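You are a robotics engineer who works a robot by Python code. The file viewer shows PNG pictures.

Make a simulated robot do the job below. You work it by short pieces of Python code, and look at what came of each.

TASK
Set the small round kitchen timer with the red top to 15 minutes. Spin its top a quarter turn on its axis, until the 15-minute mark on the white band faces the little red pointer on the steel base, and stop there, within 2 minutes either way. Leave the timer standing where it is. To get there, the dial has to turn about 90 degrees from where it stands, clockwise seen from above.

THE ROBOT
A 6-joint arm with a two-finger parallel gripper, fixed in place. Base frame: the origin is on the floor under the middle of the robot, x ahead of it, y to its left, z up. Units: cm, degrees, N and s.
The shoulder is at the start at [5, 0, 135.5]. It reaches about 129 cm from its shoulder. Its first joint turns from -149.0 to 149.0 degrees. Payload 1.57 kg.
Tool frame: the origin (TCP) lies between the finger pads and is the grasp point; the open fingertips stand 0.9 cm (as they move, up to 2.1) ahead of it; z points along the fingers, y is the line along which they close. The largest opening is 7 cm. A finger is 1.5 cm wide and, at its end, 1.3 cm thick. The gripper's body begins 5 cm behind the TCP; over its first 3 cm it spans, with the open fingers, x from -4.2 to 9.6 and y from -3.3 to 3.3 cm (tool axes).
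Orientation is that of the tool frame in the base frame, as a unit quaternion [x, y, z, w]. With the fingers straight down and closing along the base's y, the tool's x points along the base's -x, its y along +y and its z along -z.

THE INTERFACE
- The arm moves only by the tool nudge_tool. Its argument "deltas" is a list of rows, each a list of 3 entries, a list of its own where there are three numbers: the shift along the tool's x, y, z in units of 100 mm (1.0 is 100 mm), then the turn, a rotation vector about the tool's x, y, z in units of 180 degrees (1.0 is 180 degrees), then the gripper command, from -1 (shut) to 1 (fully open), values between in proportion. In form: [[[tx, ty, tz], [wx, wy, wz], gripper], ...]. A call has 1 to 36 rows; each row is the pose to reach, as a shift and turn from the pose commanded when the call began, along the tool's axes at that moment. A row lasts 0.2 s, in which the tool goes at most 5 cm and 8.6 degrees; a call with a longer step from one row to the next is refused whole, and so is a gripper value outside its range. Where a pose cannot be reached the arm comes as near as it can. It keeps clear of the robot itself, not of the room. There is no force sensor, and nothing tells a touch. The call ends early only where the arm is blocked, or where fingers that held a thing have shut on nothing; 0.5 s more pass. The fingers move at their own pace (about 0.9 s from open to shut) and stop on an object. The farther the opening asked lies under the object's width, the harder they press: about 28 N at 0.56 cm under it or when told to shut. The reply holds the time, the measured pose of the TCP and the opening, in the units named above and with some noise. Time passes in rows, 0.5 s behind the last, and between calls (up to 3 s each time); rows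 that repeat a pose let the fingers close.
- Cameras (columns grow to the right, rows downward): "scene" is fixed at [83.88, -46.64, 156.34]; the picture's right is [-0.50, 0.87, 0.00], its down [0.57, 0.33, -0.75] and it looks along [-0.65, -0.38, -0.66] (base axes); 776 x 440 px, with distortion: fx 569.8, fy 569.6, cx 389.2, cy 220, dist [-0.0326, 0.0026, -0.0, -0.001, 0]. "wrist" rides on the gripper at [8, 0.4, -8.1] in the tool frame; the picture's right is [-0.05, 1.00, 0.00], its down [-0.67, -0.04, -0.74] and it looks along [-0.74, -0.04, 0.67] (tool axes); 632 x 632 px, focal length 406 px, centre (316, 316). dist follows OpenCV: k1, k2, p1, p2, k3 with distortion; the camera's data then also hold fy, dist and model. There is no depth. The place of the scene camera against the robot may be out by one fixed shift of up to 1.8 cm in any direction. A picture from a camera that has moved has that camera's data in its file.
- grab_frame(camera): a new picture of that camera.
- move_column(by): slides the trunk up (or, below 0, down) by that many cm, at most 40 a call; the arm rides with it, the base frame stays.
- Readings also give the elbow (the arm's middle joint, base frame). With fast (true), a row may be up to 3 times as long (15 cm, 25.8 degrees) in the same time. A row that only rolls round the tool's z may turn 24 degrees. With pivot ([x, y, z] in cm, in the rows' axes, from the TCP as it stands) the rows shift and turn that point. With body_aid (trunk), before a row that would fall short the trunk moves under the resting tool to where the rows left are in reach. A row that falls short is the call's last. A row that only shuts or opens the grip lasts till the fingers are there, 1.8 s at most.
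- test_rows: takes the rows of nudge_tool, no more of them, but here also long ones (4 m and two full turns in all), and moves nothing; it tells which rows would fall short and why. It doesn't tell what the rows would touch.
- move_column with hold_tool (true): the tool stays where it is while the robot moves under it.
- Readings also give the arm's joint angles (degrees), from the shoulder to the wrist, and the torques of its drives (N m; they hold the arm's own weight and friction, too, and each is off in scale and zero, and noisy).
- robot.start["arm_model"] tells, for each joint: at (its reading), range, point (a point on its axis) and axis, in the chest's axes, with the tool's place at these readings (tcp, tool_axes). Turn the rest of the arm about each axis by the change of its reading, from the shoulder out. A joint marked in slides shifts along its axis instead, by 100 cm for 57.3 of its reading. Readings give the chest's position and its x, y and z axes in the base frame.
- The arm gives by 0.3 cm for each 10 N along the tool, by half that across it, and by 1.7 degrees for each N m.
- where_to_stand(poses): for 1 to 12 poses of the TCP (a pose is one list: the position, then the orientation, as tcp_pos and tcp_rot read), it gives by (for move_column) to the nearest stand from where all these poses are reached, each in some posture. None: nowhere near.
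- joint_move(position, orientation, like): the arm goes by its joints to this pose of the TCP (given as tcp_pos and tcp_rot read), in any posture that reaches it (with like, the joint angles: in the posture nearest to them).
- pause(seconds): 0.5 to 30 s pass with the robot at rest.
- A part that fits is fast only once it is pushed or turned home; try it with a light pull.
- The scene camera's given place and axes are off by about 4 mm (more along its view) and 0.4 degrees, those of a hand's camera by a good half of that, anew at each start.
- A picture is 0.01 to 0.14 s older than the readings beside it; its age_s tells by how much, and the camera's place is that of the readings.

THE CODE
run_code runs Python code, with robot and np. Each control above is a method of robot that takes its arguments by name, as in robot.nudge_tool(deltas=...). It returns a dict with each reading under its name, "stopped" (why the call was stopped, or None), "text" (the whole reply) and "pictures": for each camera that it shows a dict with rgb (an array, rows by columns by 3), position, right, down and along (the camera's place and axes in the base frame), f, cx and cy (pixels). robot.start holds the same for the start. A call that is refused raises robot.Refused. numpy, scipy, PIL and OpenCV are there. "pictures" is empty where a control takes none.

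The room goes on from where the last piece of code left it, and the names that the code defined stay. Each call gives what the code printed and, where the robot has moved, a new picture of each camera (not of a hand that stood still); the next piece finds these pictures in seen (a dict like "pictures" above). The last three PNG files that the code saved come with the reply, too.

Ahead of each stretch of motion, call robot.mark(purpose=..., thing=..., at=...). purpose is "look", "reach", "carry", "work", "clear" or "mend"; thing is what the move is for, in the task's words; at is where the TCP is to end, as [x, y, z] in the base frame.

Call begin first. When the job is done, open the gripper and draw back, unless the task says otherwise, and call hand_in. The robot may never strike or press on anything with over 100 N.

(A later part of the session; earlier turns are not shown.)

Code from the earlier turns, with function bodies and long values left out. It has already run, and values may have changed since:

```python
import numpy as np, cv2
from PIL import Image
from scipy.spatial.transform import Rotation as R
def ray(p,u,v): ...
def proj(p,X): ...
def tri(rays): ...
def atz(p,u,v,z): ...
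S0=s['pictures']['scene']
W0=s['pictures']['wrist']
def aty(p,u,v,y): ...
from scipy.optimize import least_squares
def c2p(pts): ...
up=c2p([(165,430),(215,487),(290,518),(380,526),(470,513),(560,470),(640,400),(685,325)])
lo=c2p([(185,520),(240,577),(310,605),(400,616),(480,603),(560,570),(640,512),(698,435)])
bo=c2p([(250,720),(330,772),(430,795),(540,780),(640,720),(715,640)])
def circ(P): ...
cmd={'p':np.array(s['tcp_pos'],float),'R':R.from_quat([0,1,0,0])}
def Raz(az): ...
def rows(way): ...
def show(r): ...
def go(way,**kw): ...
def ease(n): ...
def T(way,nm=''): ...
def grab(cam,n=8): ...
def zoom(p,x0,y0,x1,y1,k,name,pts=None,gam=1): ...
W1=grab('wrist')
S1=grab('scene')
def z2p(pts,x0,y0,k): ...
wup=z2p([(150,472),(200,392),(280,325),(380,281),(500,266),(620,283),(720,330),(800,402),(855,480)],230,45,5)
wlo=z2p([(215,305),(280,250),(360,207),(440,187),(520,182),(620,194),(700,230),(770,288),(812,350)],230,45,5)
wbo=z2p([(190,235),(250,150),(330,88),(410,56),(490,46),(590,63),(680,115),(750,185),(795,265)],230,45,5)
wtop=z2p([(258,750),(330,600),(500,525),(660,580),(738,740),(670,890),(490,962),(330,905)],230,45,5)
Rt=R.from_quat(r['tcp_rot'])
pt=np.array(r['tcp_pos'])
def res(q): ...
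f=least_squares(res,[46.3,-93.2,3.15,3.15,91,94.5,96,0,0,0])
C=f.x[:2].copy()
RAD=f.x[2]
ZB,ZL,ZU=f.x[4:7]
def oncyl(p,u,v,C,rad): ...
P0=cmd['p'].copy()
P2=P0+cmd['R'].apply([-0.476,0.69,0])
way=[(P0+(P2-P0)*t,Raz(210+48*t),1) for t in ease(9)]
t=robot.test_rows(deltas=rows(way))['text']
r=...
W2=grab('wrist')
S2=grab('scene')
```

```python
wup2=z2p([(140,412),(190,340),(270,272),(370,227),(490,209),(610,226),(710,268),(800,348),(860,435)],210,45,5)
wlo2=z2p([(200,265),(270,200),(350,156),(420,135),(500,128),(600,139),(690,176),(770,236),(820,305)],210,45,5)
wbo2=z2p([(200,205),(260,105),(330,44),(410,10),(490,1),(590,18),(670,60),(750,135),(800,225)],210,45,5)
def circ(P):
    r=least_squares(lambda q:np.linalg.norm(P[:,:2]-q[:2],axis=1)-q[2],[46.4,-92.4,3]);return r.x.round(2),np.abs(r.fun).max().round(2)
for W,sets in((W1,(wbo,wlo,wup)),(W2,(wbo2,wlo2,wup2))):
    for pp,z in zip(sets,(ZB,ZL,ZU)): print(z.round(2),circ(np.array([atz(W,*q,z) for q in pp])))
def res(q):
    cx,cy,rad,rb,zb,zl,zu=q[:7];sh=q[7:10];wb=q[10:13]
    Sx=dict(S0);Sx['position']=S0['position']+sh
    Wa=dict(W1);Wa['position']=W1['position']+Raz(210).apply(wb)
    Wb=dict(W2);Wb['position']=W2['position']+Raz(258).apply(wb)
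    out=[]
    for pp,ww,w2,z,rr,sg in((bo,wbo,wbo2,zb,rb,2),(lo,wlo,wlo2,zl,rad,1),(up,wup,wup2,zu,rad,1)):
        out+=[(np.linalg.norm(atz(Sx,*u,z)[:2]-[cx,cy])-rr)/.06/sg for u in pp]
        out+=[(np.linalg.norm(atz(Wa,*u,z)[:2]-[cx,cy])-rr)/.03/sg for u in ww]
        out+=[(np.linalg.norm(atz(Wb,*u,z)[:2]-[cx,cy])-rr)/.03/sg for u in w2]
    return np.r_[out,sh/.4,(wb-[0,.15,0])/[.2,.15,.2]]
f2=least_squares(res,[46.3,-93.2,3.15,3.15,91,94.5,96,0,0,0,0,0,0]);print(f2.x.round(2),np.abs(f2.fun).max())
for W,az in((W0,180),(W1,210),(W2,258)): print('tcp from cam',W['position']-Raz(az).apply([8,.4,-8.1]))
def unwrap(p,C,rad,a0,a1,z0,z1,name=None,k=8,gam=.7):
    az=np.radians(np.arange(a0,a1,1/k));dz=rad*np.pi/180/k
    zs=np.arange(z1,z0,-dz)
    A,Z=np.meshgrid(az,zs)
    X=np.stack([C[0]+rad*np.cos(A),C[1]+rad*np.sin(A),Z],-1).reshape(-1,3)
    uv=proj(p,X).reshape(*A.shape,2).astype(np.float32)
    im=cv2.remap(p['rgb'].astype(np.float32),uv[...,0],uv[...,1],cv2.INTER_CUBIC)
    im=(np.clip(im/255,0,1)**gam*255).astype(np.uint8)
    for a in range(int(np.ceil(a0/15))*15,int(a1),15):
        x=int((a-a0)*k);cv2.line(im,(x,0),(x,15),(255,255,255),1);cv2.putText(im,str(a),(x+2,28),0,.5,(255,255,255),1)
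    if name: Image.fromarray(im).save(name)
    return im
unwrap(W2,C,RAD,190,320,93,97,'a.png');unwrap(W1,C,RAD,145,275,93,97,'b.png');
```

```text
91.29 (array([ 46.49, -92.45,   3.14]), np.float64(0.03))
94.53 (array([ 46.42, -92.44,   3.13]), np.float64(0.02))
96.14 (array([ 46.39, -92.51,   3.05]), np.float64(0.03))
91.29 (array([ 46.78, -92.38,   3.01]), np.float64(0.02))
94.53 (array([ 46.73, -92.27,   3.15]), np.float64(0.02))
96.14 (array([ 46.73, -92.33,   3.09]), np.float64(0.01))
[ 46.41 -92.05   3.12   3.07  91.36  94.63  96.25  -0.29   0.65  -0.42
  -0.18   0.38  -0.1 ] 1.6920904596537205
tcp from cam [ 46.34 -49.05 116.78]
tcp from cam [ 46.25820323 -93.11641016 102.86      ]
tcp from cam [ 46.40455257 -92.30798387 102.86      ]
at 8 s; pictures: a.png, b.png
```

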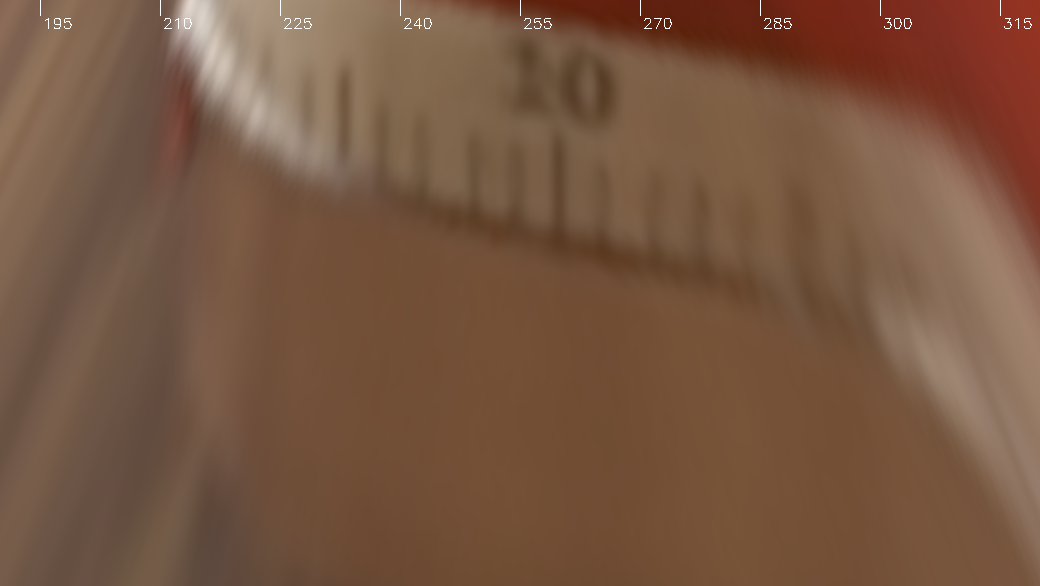

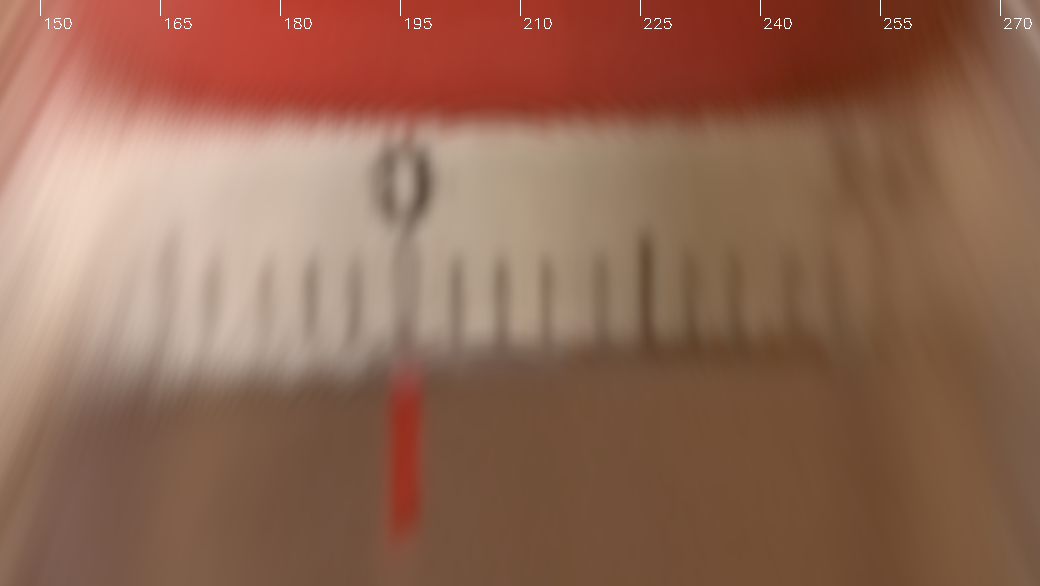

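```python
r=robot.move_column(by=-6.6);show(r)
cmd['p']=cmd['p']+[0,0,-6.6]
W3=grab('wrist');S3=grab('scene')
zoom(W3,130,110,500,440,3,'a.png',gam=.7)
zoom(S3,180,220,300,340,7,'b.png',gam=.8)
print({k:v for k,v in W3.items() if k!='rgb'})
```

```text
{'stopped': None, 'time': 9.7, 'tcp_pos': [46.61, -92.33, 96.41], 'tcp_rot': [-0.629, 0.777, 0.0, 0.002], 'width': 6.96, 'joint angles': [65.8, 0.0, 15.2, 15.2, 0.1, -89.9, -143.8], 'joint torques': [-0.18, -0.03, 0.02, -0.02, -0.03, 0.04, -0.01], 'elbow': [42.35, -83.3, 114.7], 'trunk travel left (down, up)': [-64.4, 32.6], 'chest position': [-0.06, -0.08, 114.93]}
{'position': array([  44.33, -100.06,  104.22]), 'right': array([-0.9659,  0.2591, -0.0019]), 'down': array([0.1717, 0.6456, 0.7441]), 'along': array([ 0.1941,  0.7184, -0.668 ]), 'f': 405.5, 'cx': 316.0, 'cy': 316.0, 'age_s': 0.031}
at 10 s; pictures: scene, wrist, a.png, b.png
```

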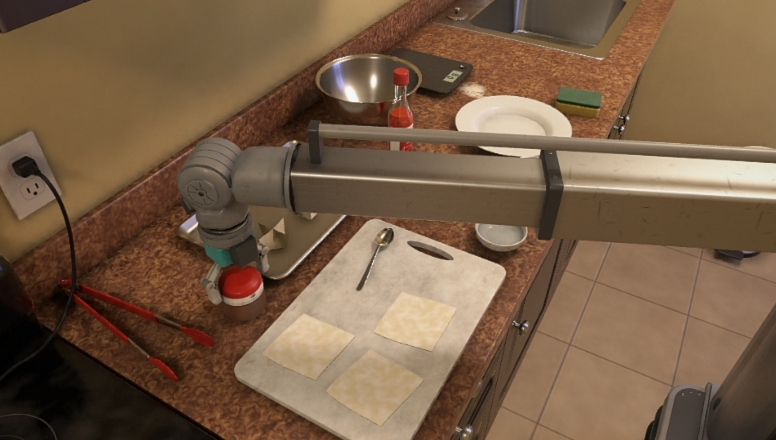

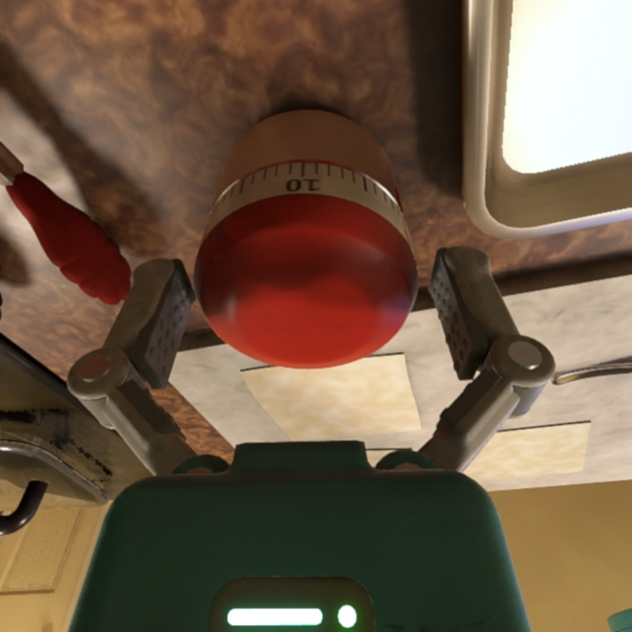

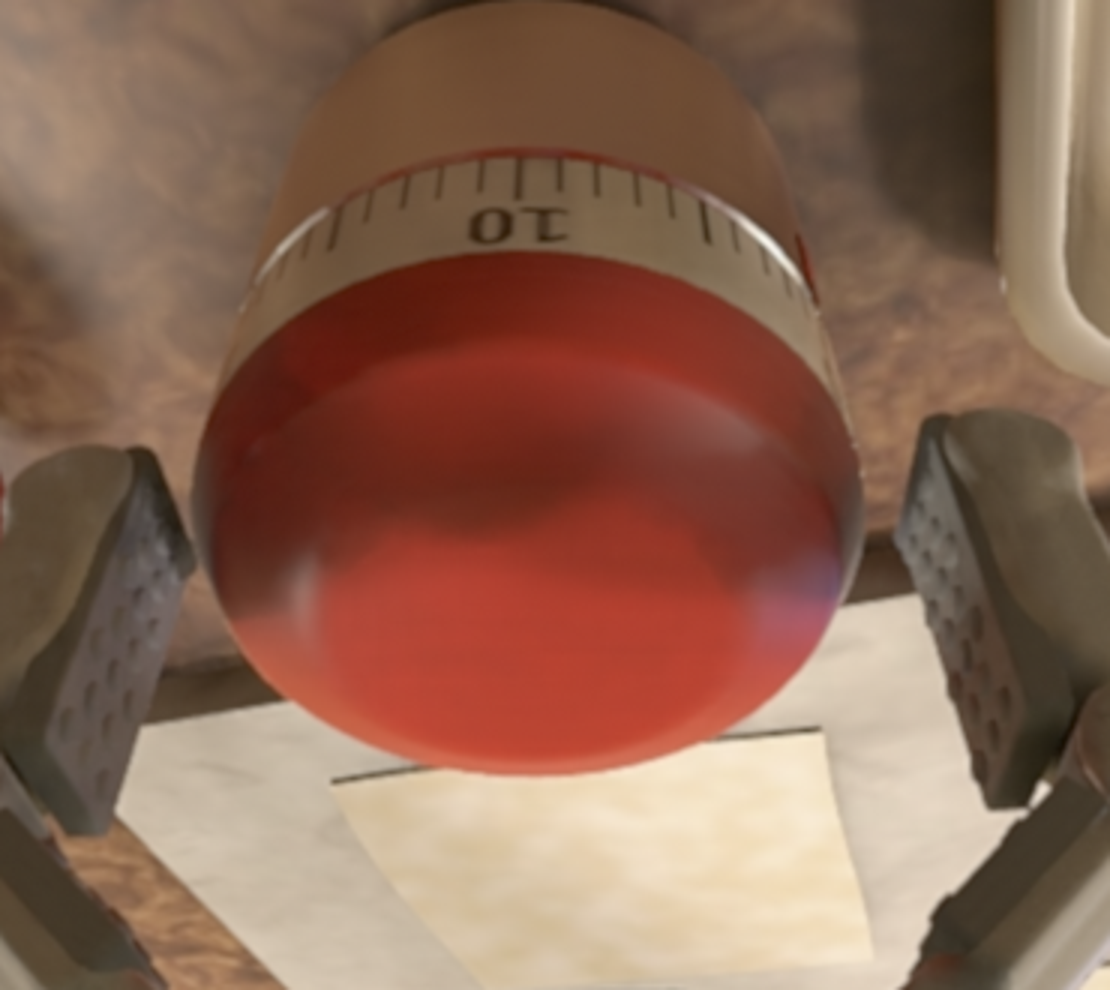

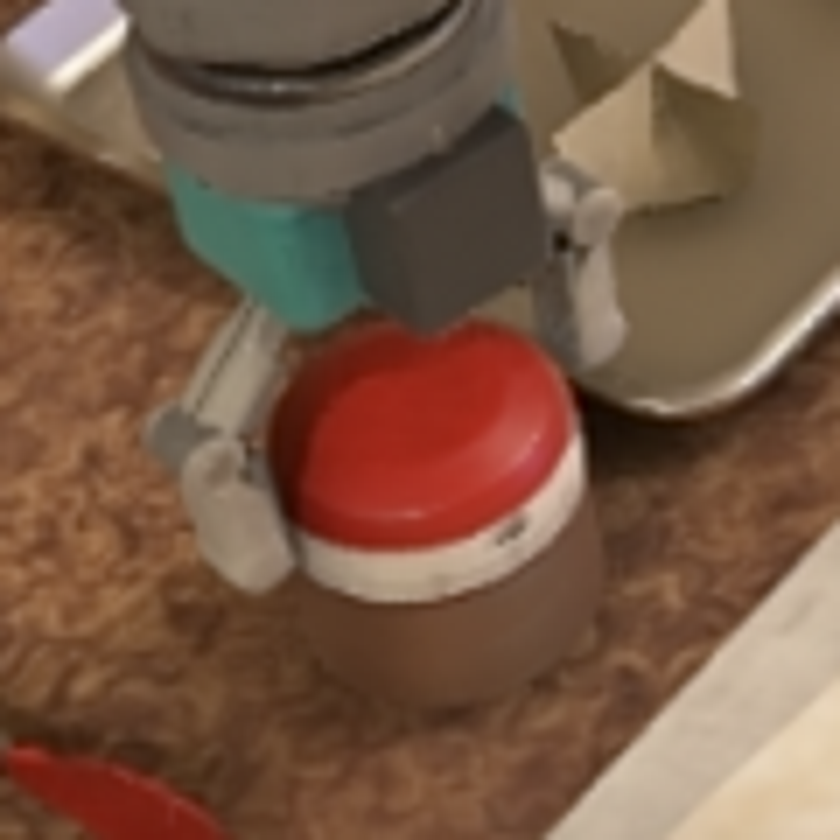

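```python
def edge_up(p,C,rad,z,az,span=55):
    # red/white boundary, subpixel, searched along the wall
    pts=[]
    im=p['rgb'].astype(np.float32)
    for a in np.radians(np.arange(az-span,az+span+1,4)):
        zs=np.linspace(z-.45,z+.45,91)
        uv=proj(p,np.stack([np.full(91,C[0]+rad*np.cos(a)),np.full(91,C[1]+rad*np.sin(a)),zs],1)).astype(np.float32)
        c=cv2.remap(im,uv[None,:,0],uv[None,:,1],cv2.INTER_LINEAR)[0]
        g=cv2.GaussianBlur(c[:,1][None],(0,0),3)[0]
        i=np.argmin(np.gradient(g));pts.append(uv[i])
    return np.array(pts)
wup3=z2p([(215,395),(270,338),(340,288),(430,259),(520,250),(610,257),(700,287),(770,334),(825,395)],130,110,3)
wlo3=z2p([(275,265),(335,209),(400,177),(460,162),(520,157),(590,162),(660,181),(720,213),(790,277)],130,110,3)
wbo3=z2p([(300,135),(345,72),(400,30),(470,5),(530,0),(600,7),(670,37),(730,85),(770,140)],130,110,3)
for pp,z in zip((wbo3,wlo3,wup3),(ZB,ZL,ZU)): print(z.round(2),circ(np.array([atz(W3,*q,z) for q in pp])))
E={}
for nm,W,pp,az in(('1',W1,wup,210),('2',W2,wup2,256),('3',W3,wup3,256)):
    c,_=circ(np.array([atz(W,*q,ZU) for q in pp]))
    E[nm]=edge_up(W,c[:2],c[2],ZU,az-3,52)
    for z in (95.8,96.1,96.4): print(nm,z,circ(np.array([atz(W,*q,z) for q in E[nm]])))
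# fingers in camera-anchored tool frame
Rt=Raz(258);pt=W3['position']-Rt.apply([8,.4,-8.1]);print(pt)
for nm,q,y in (('L near tip',(152,452),-3.68),('L far tip',(196,566),-3.68),('L near top',(44,740),-3.68),('L far top',(108,832),-3.68),('R near tip',(924,420),3.28),('R far tip',(896,540),3.28),('R near top',(1026,715),3.28),('R far top',(987,805),3.28)):
    o,d=ray(W3,*z2p([q],130,110,3)[0]);o=Rt.inv().apply(o-pt);d=Rt.inv().apply(d)
    print(nm,(o+d*(y-o[1])/d[1]).round(2))
for z in (95.8,96.1,96.4):
    c,_=circ(np.array([atz(W3,*q,z) for q in E['3']]));print(z,Rt.inv().apply(np.r_[c[:2],z]-pt).round(2),c[2])
zoom(W3,130,110,500,440,3,'a.png',pts=E['3'],gam=.7)
```

```text
91.29 (array([ 46.71, -92.4 ,   3.03]), np.float64(0.01))
94.53 (array([ 46.71, -92.38,   3.04]), np.float64(0.01))
96.14 (array([ 46.69, -92.5 ,   3.01]), np.float64(0.03))
1 95.8 (array([ 46.58, -92.37,   3.16]), np.float64(0.02))
1 96.1 (array([ 46.44, -92.45,   3.1 ]), np.float64(0.02))
1 96.4 (array([ 46.29, -92.54,   3.03]), np.float64(0.02))
2 95.8 (array([ 46.79, -92.16,   3.15]), np.float64(0.02))
2 96.1 (array([ 46.74, -92.31,   3.09]), np.float64(0.01))
2 96.4 (array([ 46.69, -92.47,   3.03]), np.float64(0.01))
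3 95.8 (array([ 46.78, -92.13,   3.19]), np.float64(0.01))
3 96.1 (array([ 46.69, -92.42,   3.07]), np.float64(0.01))
3 96.4 (array([ 46.6 , -92.7 ,   2.96]), np.float64(0.01))
[ 46.38455257 -92.31798387  96.12      ]
L near tip [ 1.01 -3.68  0.39]
L far tip [-0.45 -3.68  0.37]
L near top [ 1.12 -3.68 -2.91]
L far top [-0.23 -3.68 -2.84]
R near tip [0.93 3.28 0.5 ]
R far tip [-0.63  3.28  0.56]
R near top [ 1.09  3.28 -2.94]
R far top [-0.14  3.28 -2.87]
95.8 [-0.27 -0.35  0.32] 3.19
96.1 [ 0.04 -0.32  0.02] 3.07
96.4 [ 0.33 -0.29 -0.28] 2.96
at 10 s; pictures: a.png
```

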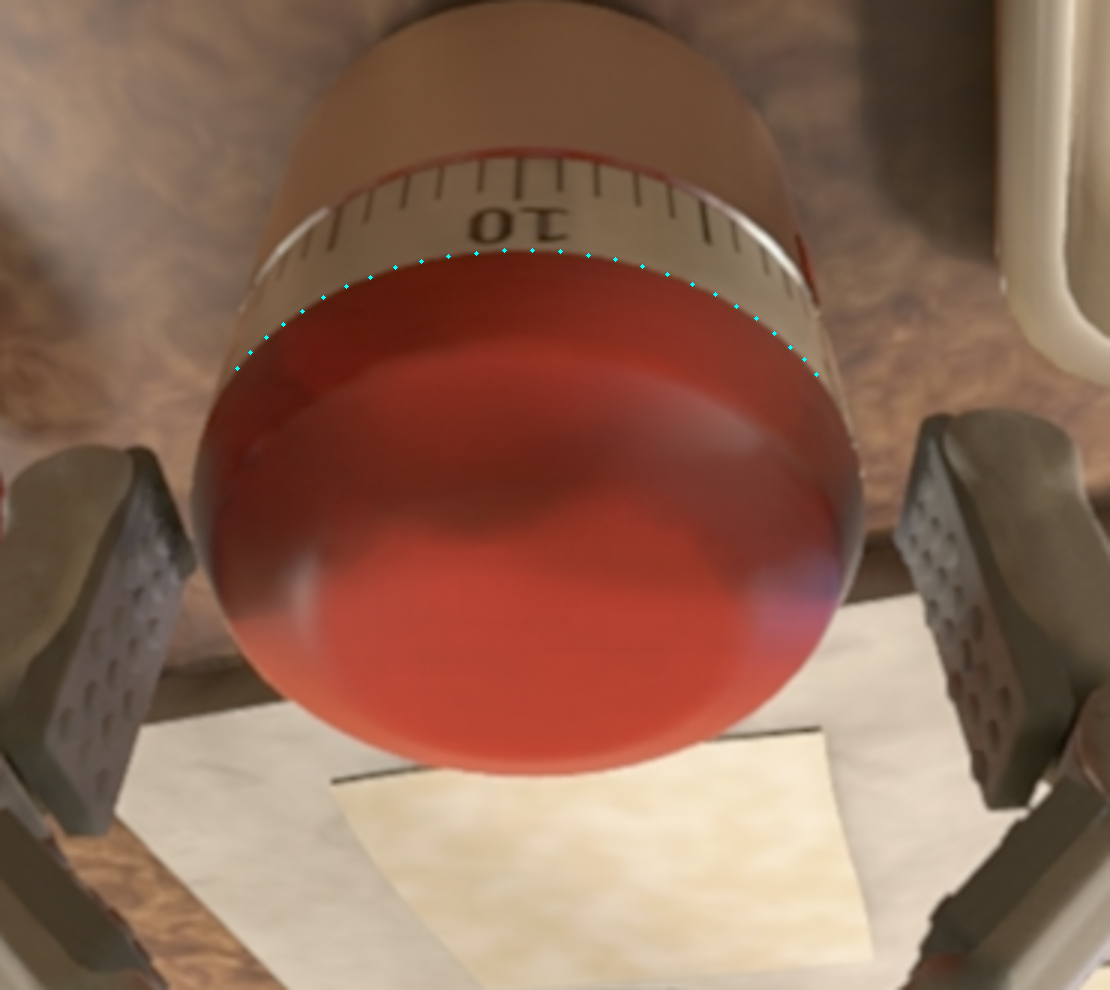

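```python
PG=cmd['p']+cmd['R'].apply([-0.26,-0.13,0])
robot.mark(purpose='reach',thing='red top of the kitchen timer',at=PG.tolist())
r=go([(PG,Raz(258),1),(PG,Raz(258),-1)])
W4=grab('wrist');S4=grab('scene')
zoom(W4,130,90,500,420,3,'a.png',gam=.7)
zoom(S4,180,220,300,340,7,'b.png',gam=.8)
```

```text
{'stopped': None, 'time': 11.0, 'tcp_pos': [46.76, -92.18, 96.37], 'tcp_rot': [-0.629, 0.777, 0.0, 0.002], 'width': 6.11, 'joint angles': [65.7, 0.0, 15.2, 15.2, 0.0, -89.9, -143.6], 'joint torques': [-0.09, 0.0, -0.21, -0.17, -0.02, 0.04, -0.01], 'elbow': [42.5, -82.8, 114.79], "joints allow a turn about the tool's z of": [310.0, -20.0], 'trunk travel left (down, up)': [-64.4, 32.6], 'chest position': [-0.14, -0.02, 114.9]}
at 11 s; pictures: scene, wrist, a.png, b.png
```

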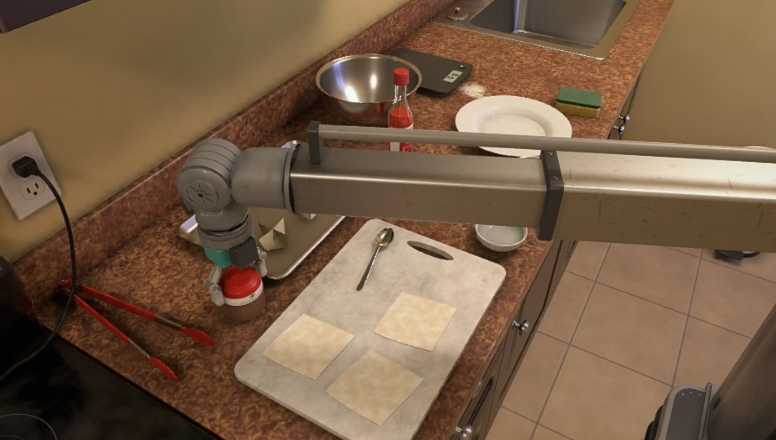

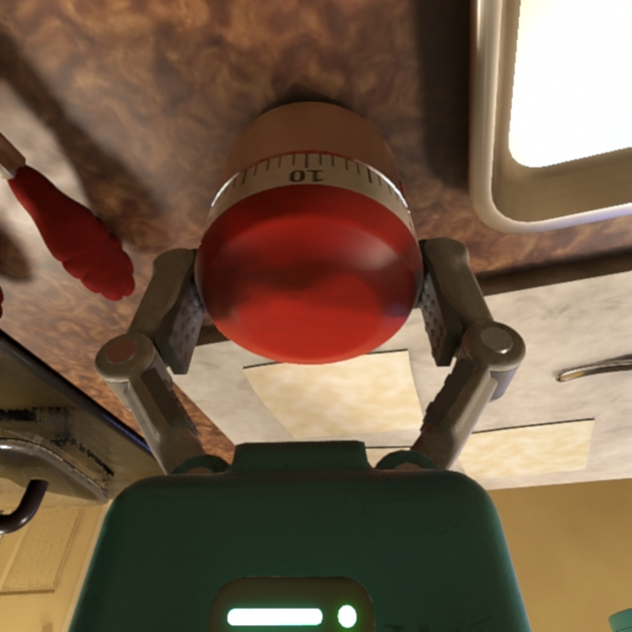

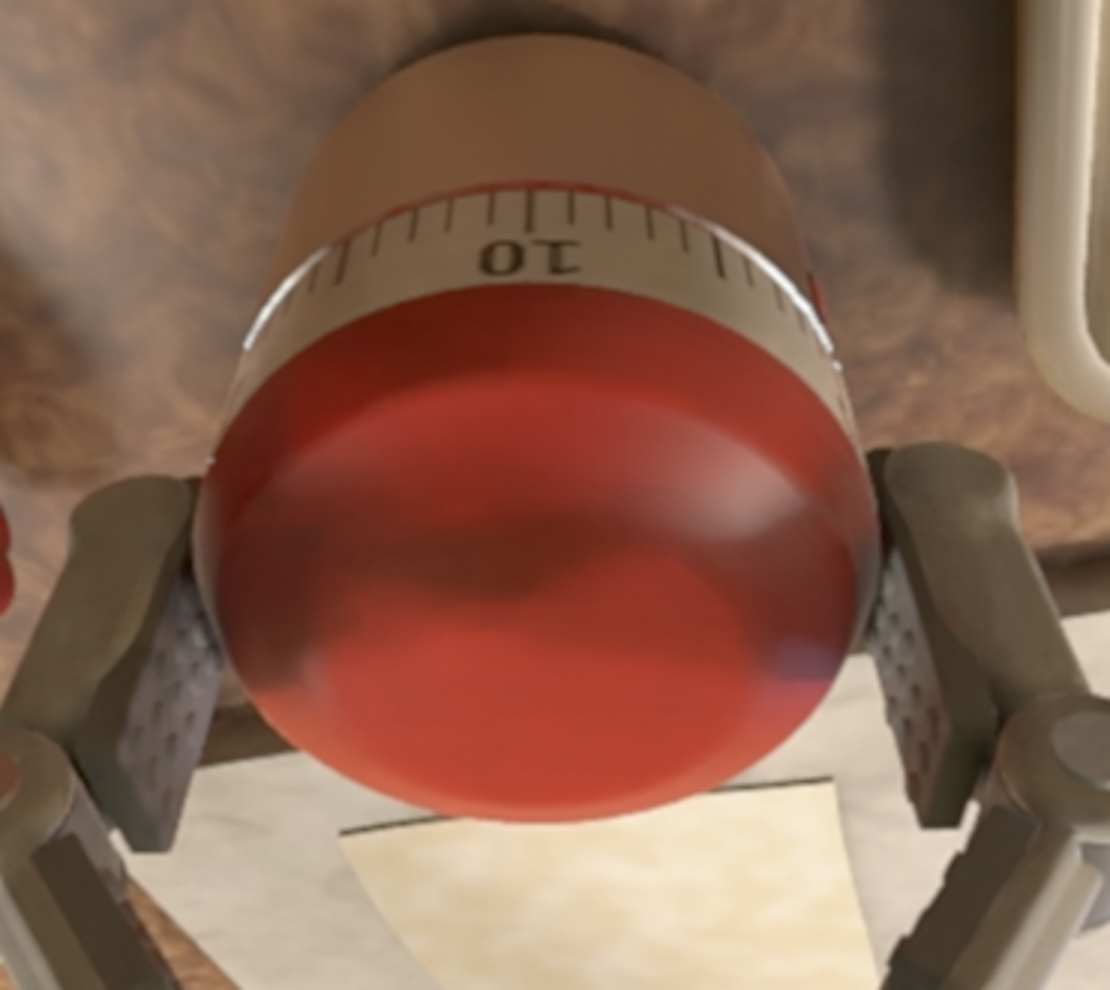

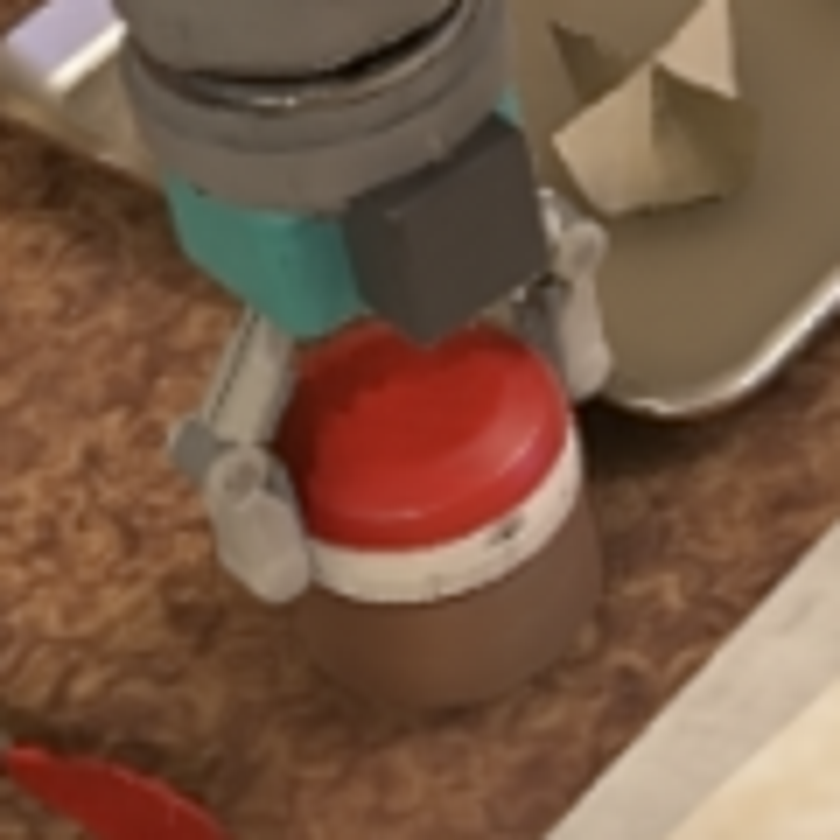

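```python
robot.mark(purpose='work',thing='red top of the kitchen timer',at=PG.tolist())
r=go([(PG,Raz(258-25*t),-1) for t in ease(6)])
W5=grab('wrist');S5=grab('scene')
zoom(W5,130,90,500,420,3,'a.png',gam=.7)
zoom(S5,180,220,300,340,7,'b.png',gam=.8)
```

```text
{'stopped': None, 'time': 12.5, 'tcp_pos': [46.58, -92.11, 96.3], 'tcp_rot': [-0.446, 0.895, 0.0, 0.001], 'width': 6.11, 'joint angles': [65.7, 0.0, 15.2, 15.2, 0.0, -89.9, -118.7], 'joint torques': [0.07, 0.0, 0.66, 0.64, 0.07, 0.08, 0.03], 'elbow': [42.47, -83.02, 114.9], "joints allow a turn about the tool's z of": [290.0, -50.0], 'trunk travel left (down, up)': [-64.4, 32.6], 'chest position': [-0.15, 0.0, 114.85]}
at 12 s; pictures: scene, wrist, a.png, b.png
```

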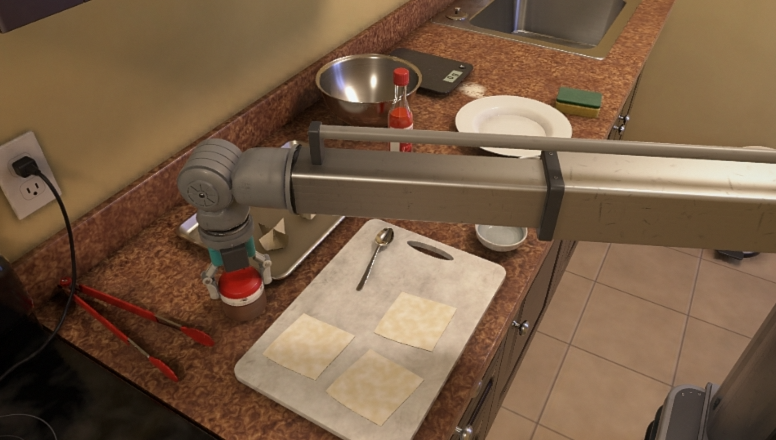

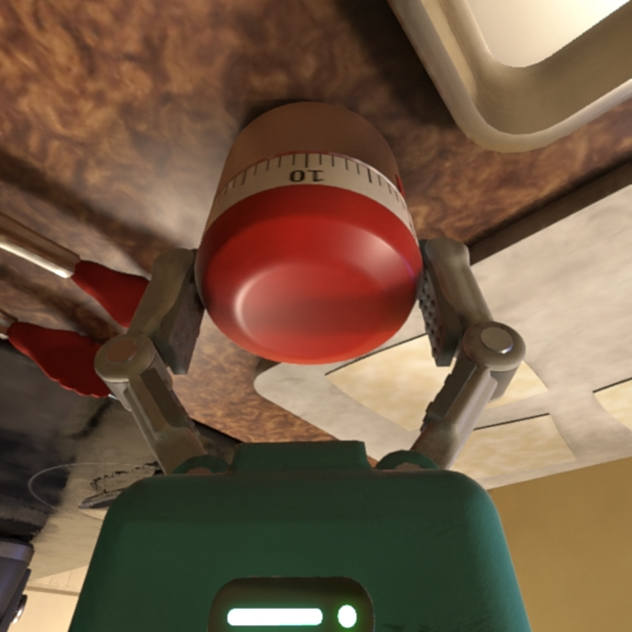

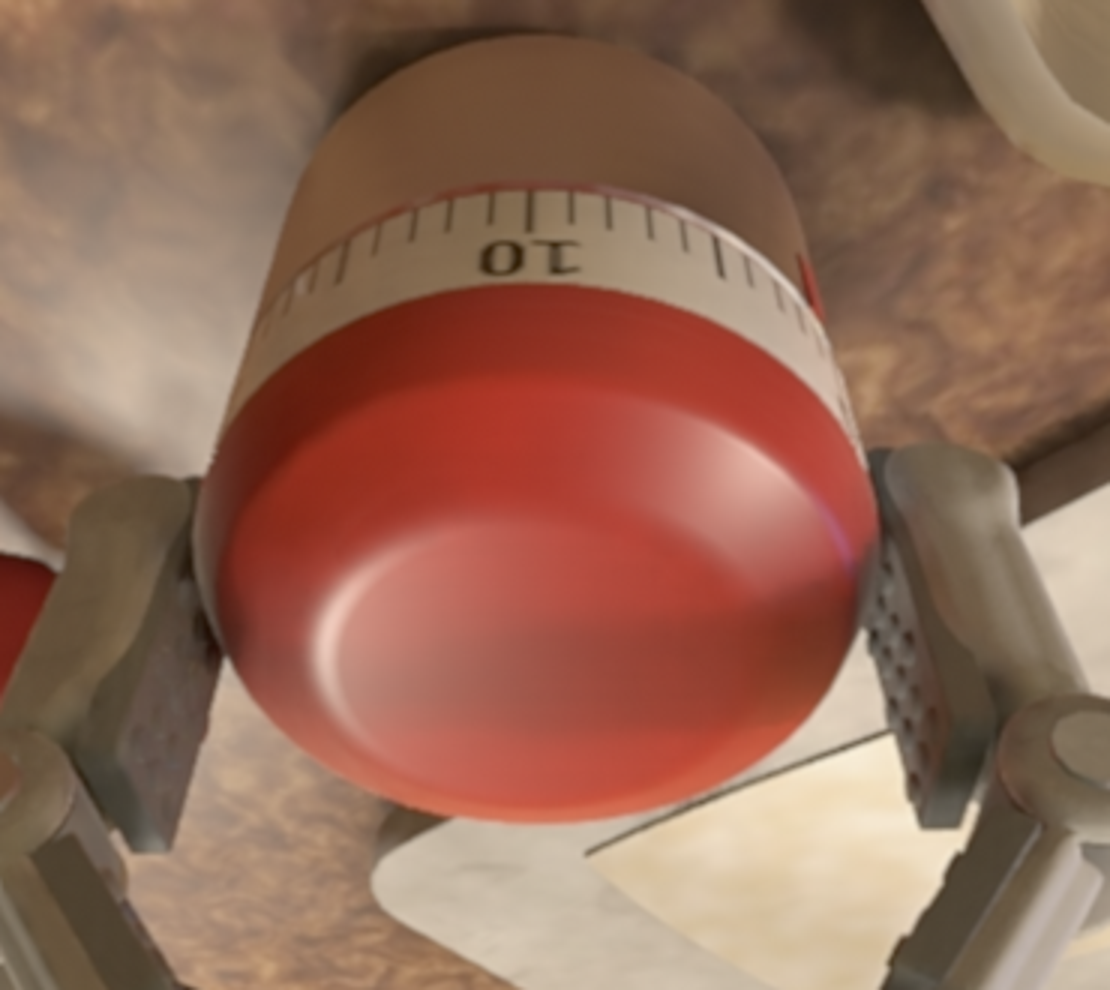

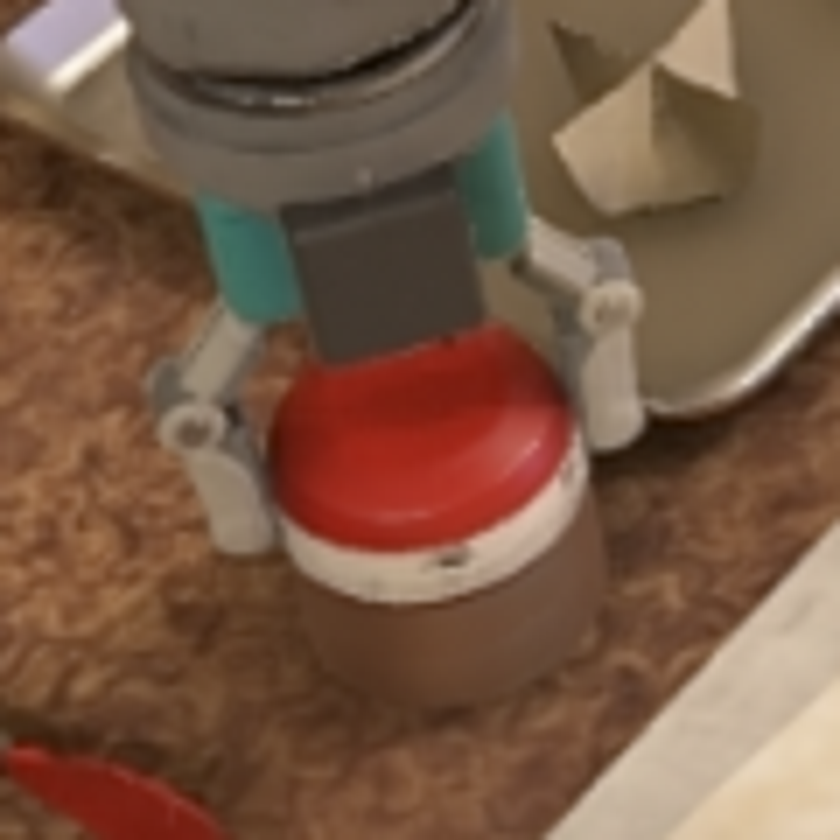

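```python
def fitdial(W,az,z=96.05):
    # centre of the dial as this camera sees it, radius held at 3.1
    c=W['position'][:2]-Raz(az).apply([7.8,.6,0])[:2];rad=3.1;z=W['position'][2]-8.2
    for it in range(3):
        e=edge_up(W,c,rad,z,az-3,50)
        q=least_squares(lambda q:[np.linalg.norm(atz(W,*u,q[2])[:2]-q[:2])-3.1 for u in e],[*c,z],loss='soft_l1',f_scale=.02)
        c=q.x[:2];z=q.x[2]
    return c,z,np.abs(q.fun).max()
ims=[]
for W,az in((W4,258),(W5,233)):
    c,z,e=fitdial(W,az);print(c,z,e)
    ims.append(unwrap(W,c,3.12,az-75,az+55,z-3,z+.4))
Image.fromarray(np.vstack(ims)).save('a.png')
Sx=dict(S5);Sx['position']=S5['position']+f2.x[7:10]
a=np.radians(np.arange(-60,165,5))
pts=np.vstack([proj(Sx,np.stack([f2.x[0]+3.12*np.cos(a),f2.x[1]+3.12*np.sin(a),np.full(len(a),z)],1)) for z in f2.x[5:7]])
zoom(S5,195,255,285,325,12,'b.png',pts=pts,gam=.8)
for a in (323,143):
    for z in f2.x[5:7]:
        X=np.array([f2.x[0]+3.12*np.cos(np.radians(a)),f2.x[1]+3.12*np.sin(np.radians(a)),z])+.75*np.array([np.cos(np.radians(53)),np.sin(np.radians(53)),0])
        print(a,z.round(2),((proj(Sx,X)[0]-[195,255]+.5)*12).round())
```

```text
[ 46.87370505 -92.28690438] 96.01234658277924 0.00611903183529261
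[ 46.62321925 -92.32593306] 96.01589797237442 0.006770052556493766
323 94.63 [311. 538.]
323 96.25 [283. 446.]
143 94.63 [830. 385.]
143 96.25 [810. 293.]
at 12 s; pictures: a.png, b.png
```

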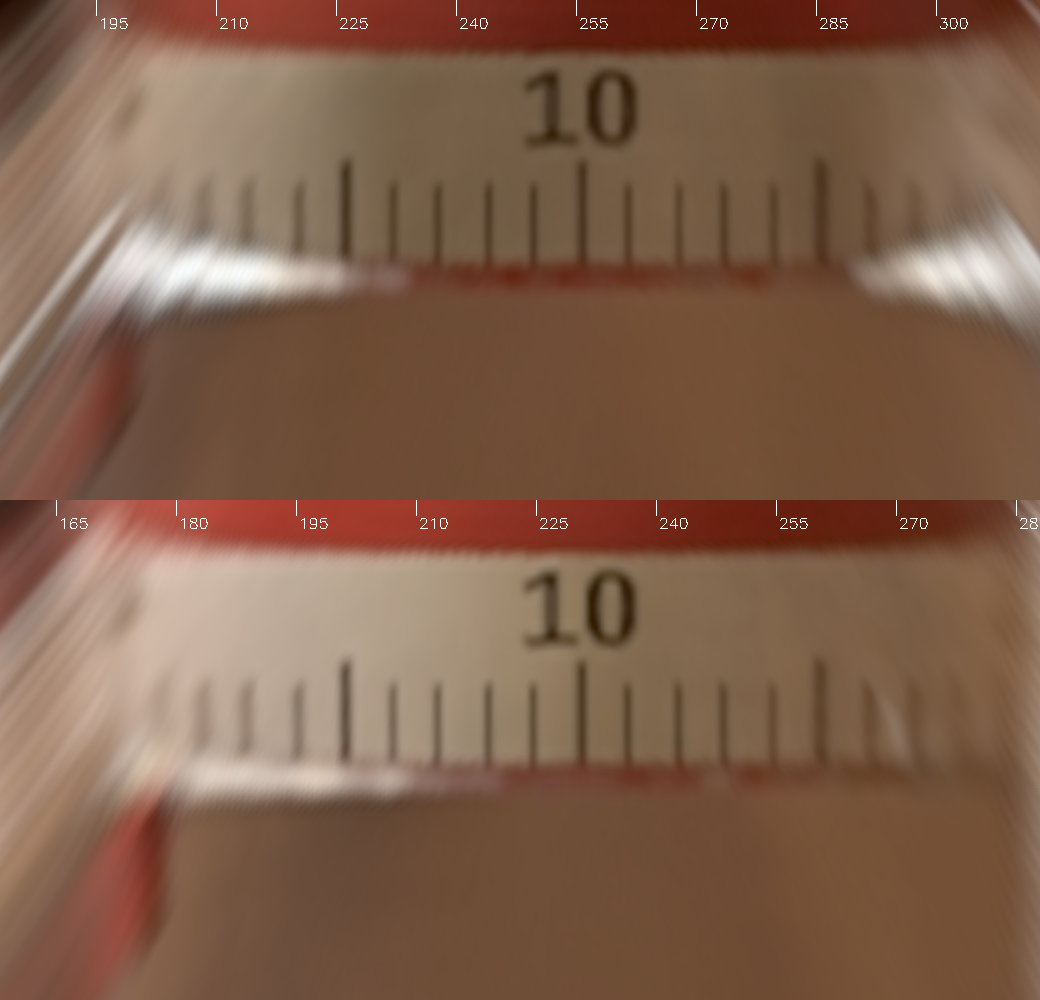

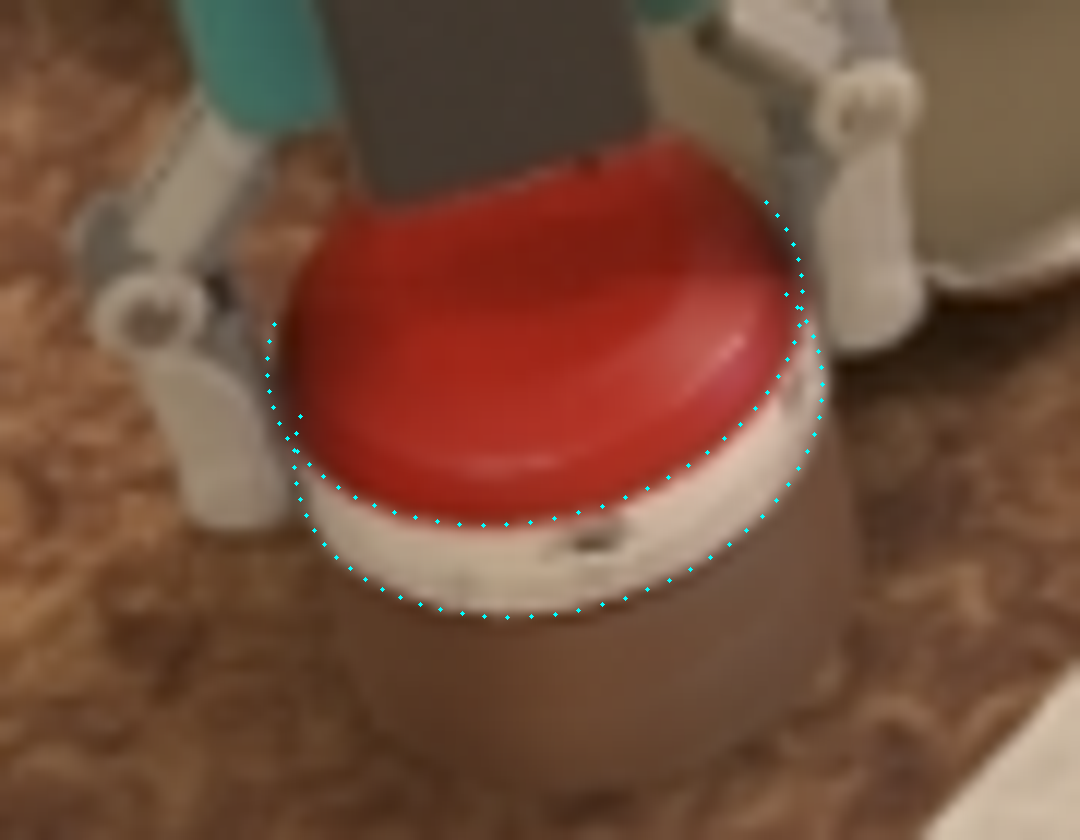

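```python
robot.mark(purpose='mend',thing='kitchen timer, whose base turned along',at=PG.tolist())
r=go([(PG,Raz(233+25*t),-1) for t in ease(6)])
W6=grab('wrist')
robot.mark(purpose='work',thing='red top of the kitchen timer',at=(PG+[0,0,-.3]).tolist())
r=robot.move_column(by=-0.3);show(r)
cmd['p']=cmd['p']+[0,0,-.3];PG=cmd['p'].copy()
W7=grab('wrist');S7=grab('scene')
ims=[]
for W,az in((W6,258),(W7,258)):
    c,z,e=fitdial(W,az);print(c,z,e,W['position'],W['position'][2]-z)
    ims.append(unwrap(W,c,3.12,az-75,az+55,z-3,z+.4))
Image.fromarray(np.vstack(ims)).save('a.png')
zoom(S7,180,220,300,340,7,'b.png',gam=.8)
```

```text
{'stopped': None, 'time': 13.9, 'tcp_pos': [46.59, -92.16, 96.28], 'tcp_rot': [-0.63, 0.776, 0.0, 0.001], 'width': 6.11, 'joint angles': [65.7, 0.0, 15.2, 15.2, 0.0, -89.9, -143.7], 'joint torques': [-0.88, 0.0, -0.32, -0.27, 0.07, 0.12, -0.03], 'elbow': [42.47, -83.02, 114.9], "joints allow a turn about the tool's z of": [310.0, -20.0], 'trunk travel left (down, up)': [-64.4, 32.6], 'chest position': [-0.15, -0.01, 114.85]}
{'stopped': None, 'time': 14.4, 'tcp_pos': [46.6, -92.15, 96.27], 'tcp_rot': [-0.63, 0.776, -0.001, 0.0], 'width': 6.11, 'joint angles': [65.7, 0.0, 15.2, 15.2, 0.0, -89.9, -143.8], 'joint torques': [0.01, 0.02, -3.69, -3.53, 0.04, -0.63, -0.03], 'elbow': [42.63, -83.05, 114.71], 'trunk travel left (down, up)': [-64.1, 32.9], 'chest position': [0.05, 0.14, 114.69]}
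[ 46.63669052 -92.34790959] 96.01833883536038 0.006440878690713969 [ 44.4  -99.88 104.25] 8.231661164639618
[ 46.62550155 -92.37330742] 96.07969735705751 0.015892207560101124 [ 44.39 -99.86 104.25] 8.170302642942488
at 14 s; pictures: scene, wrist, a.png, b.png
```

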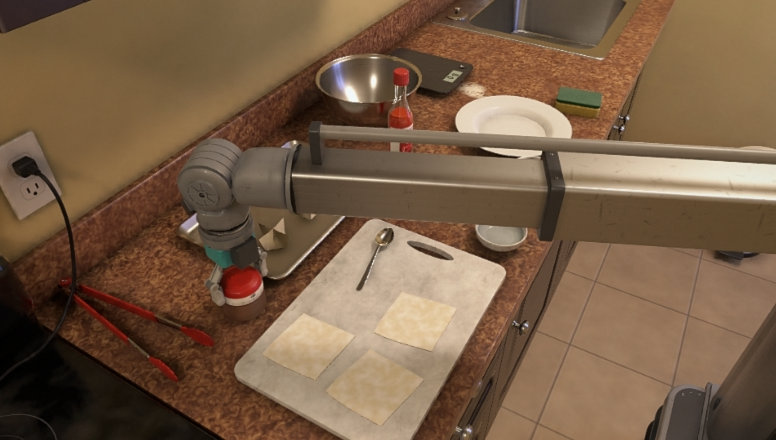

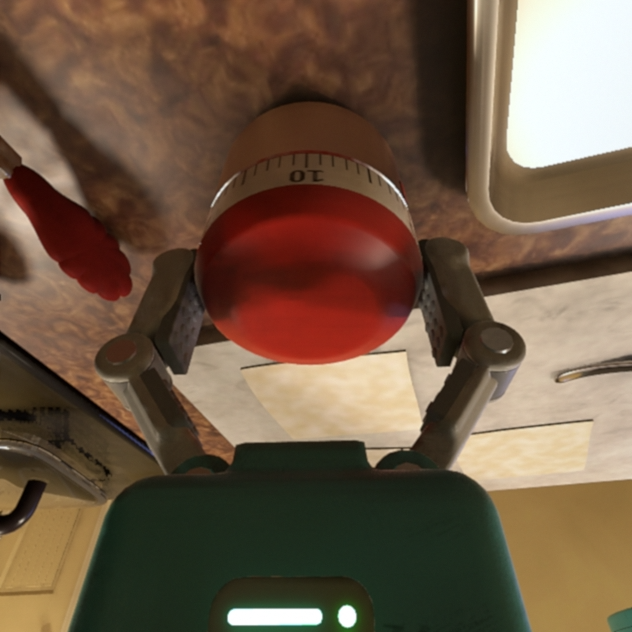

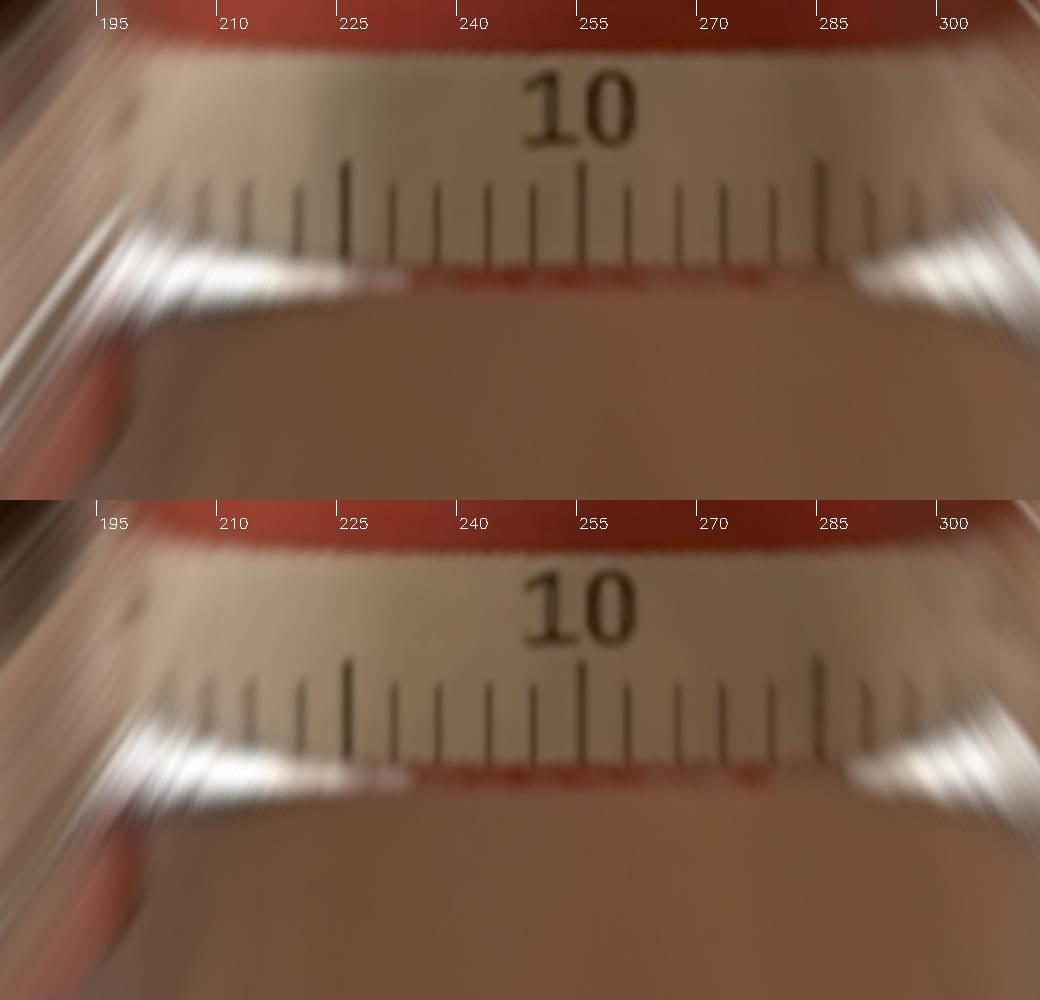

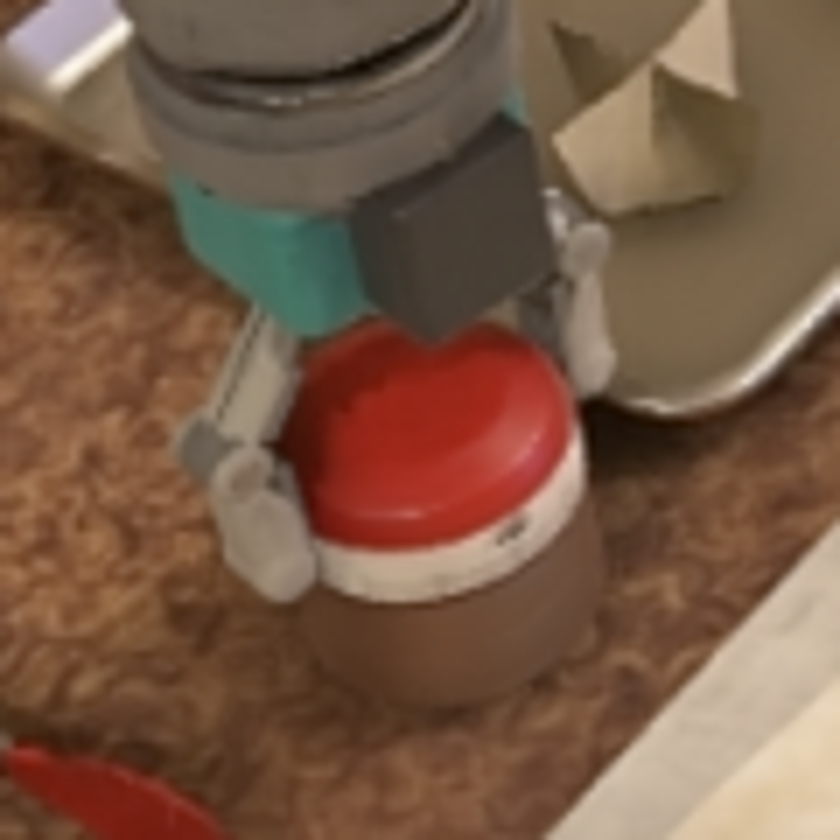

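```python
robot.mark(purpose='work',thing='red top of the kitchen timer',at=PG.tolist())
r=go([(PG,Raz(258-30*t),-1) for t in ease(7)])
W8=grab('wrist')
c,z,e=fitdial(W8,228);print(c,z,e,W8['position'][2]-z)
unwrap(W8,c,3.12,228-75,228+55,z-3,z+.4,'a.png');
```

```text
{'stopped': None, 'time': 16.0, 'tcp_pos': [46.62, -92.15, 96.24], 'tcp_rot': [-0.411, 0.912, -0.002, -0.001], 'width': 6.11, 'joint angles': [65.7, 0.0, 15.2, 15.2, -0.2, -89.8, -114.2], 'joint torques': [-0.15, 0.03, -3.88, -3.75, -0.07, -1.06, 0.05], 'elbow': [42.78, -83.09, 114.92], "joints allow a turn about the tool's z of": [280.0, -50.0], 'trunk travel left (down, up)': [-64.1, 32.9], 'chest position': [0.04, 0.15, 114.66]}
[ 46.68234548 -92.42230869] 96.03487274300039 0.005260549370271317 8.215127256999608
at 16 s; pictures: scene, wrist, a.png
```

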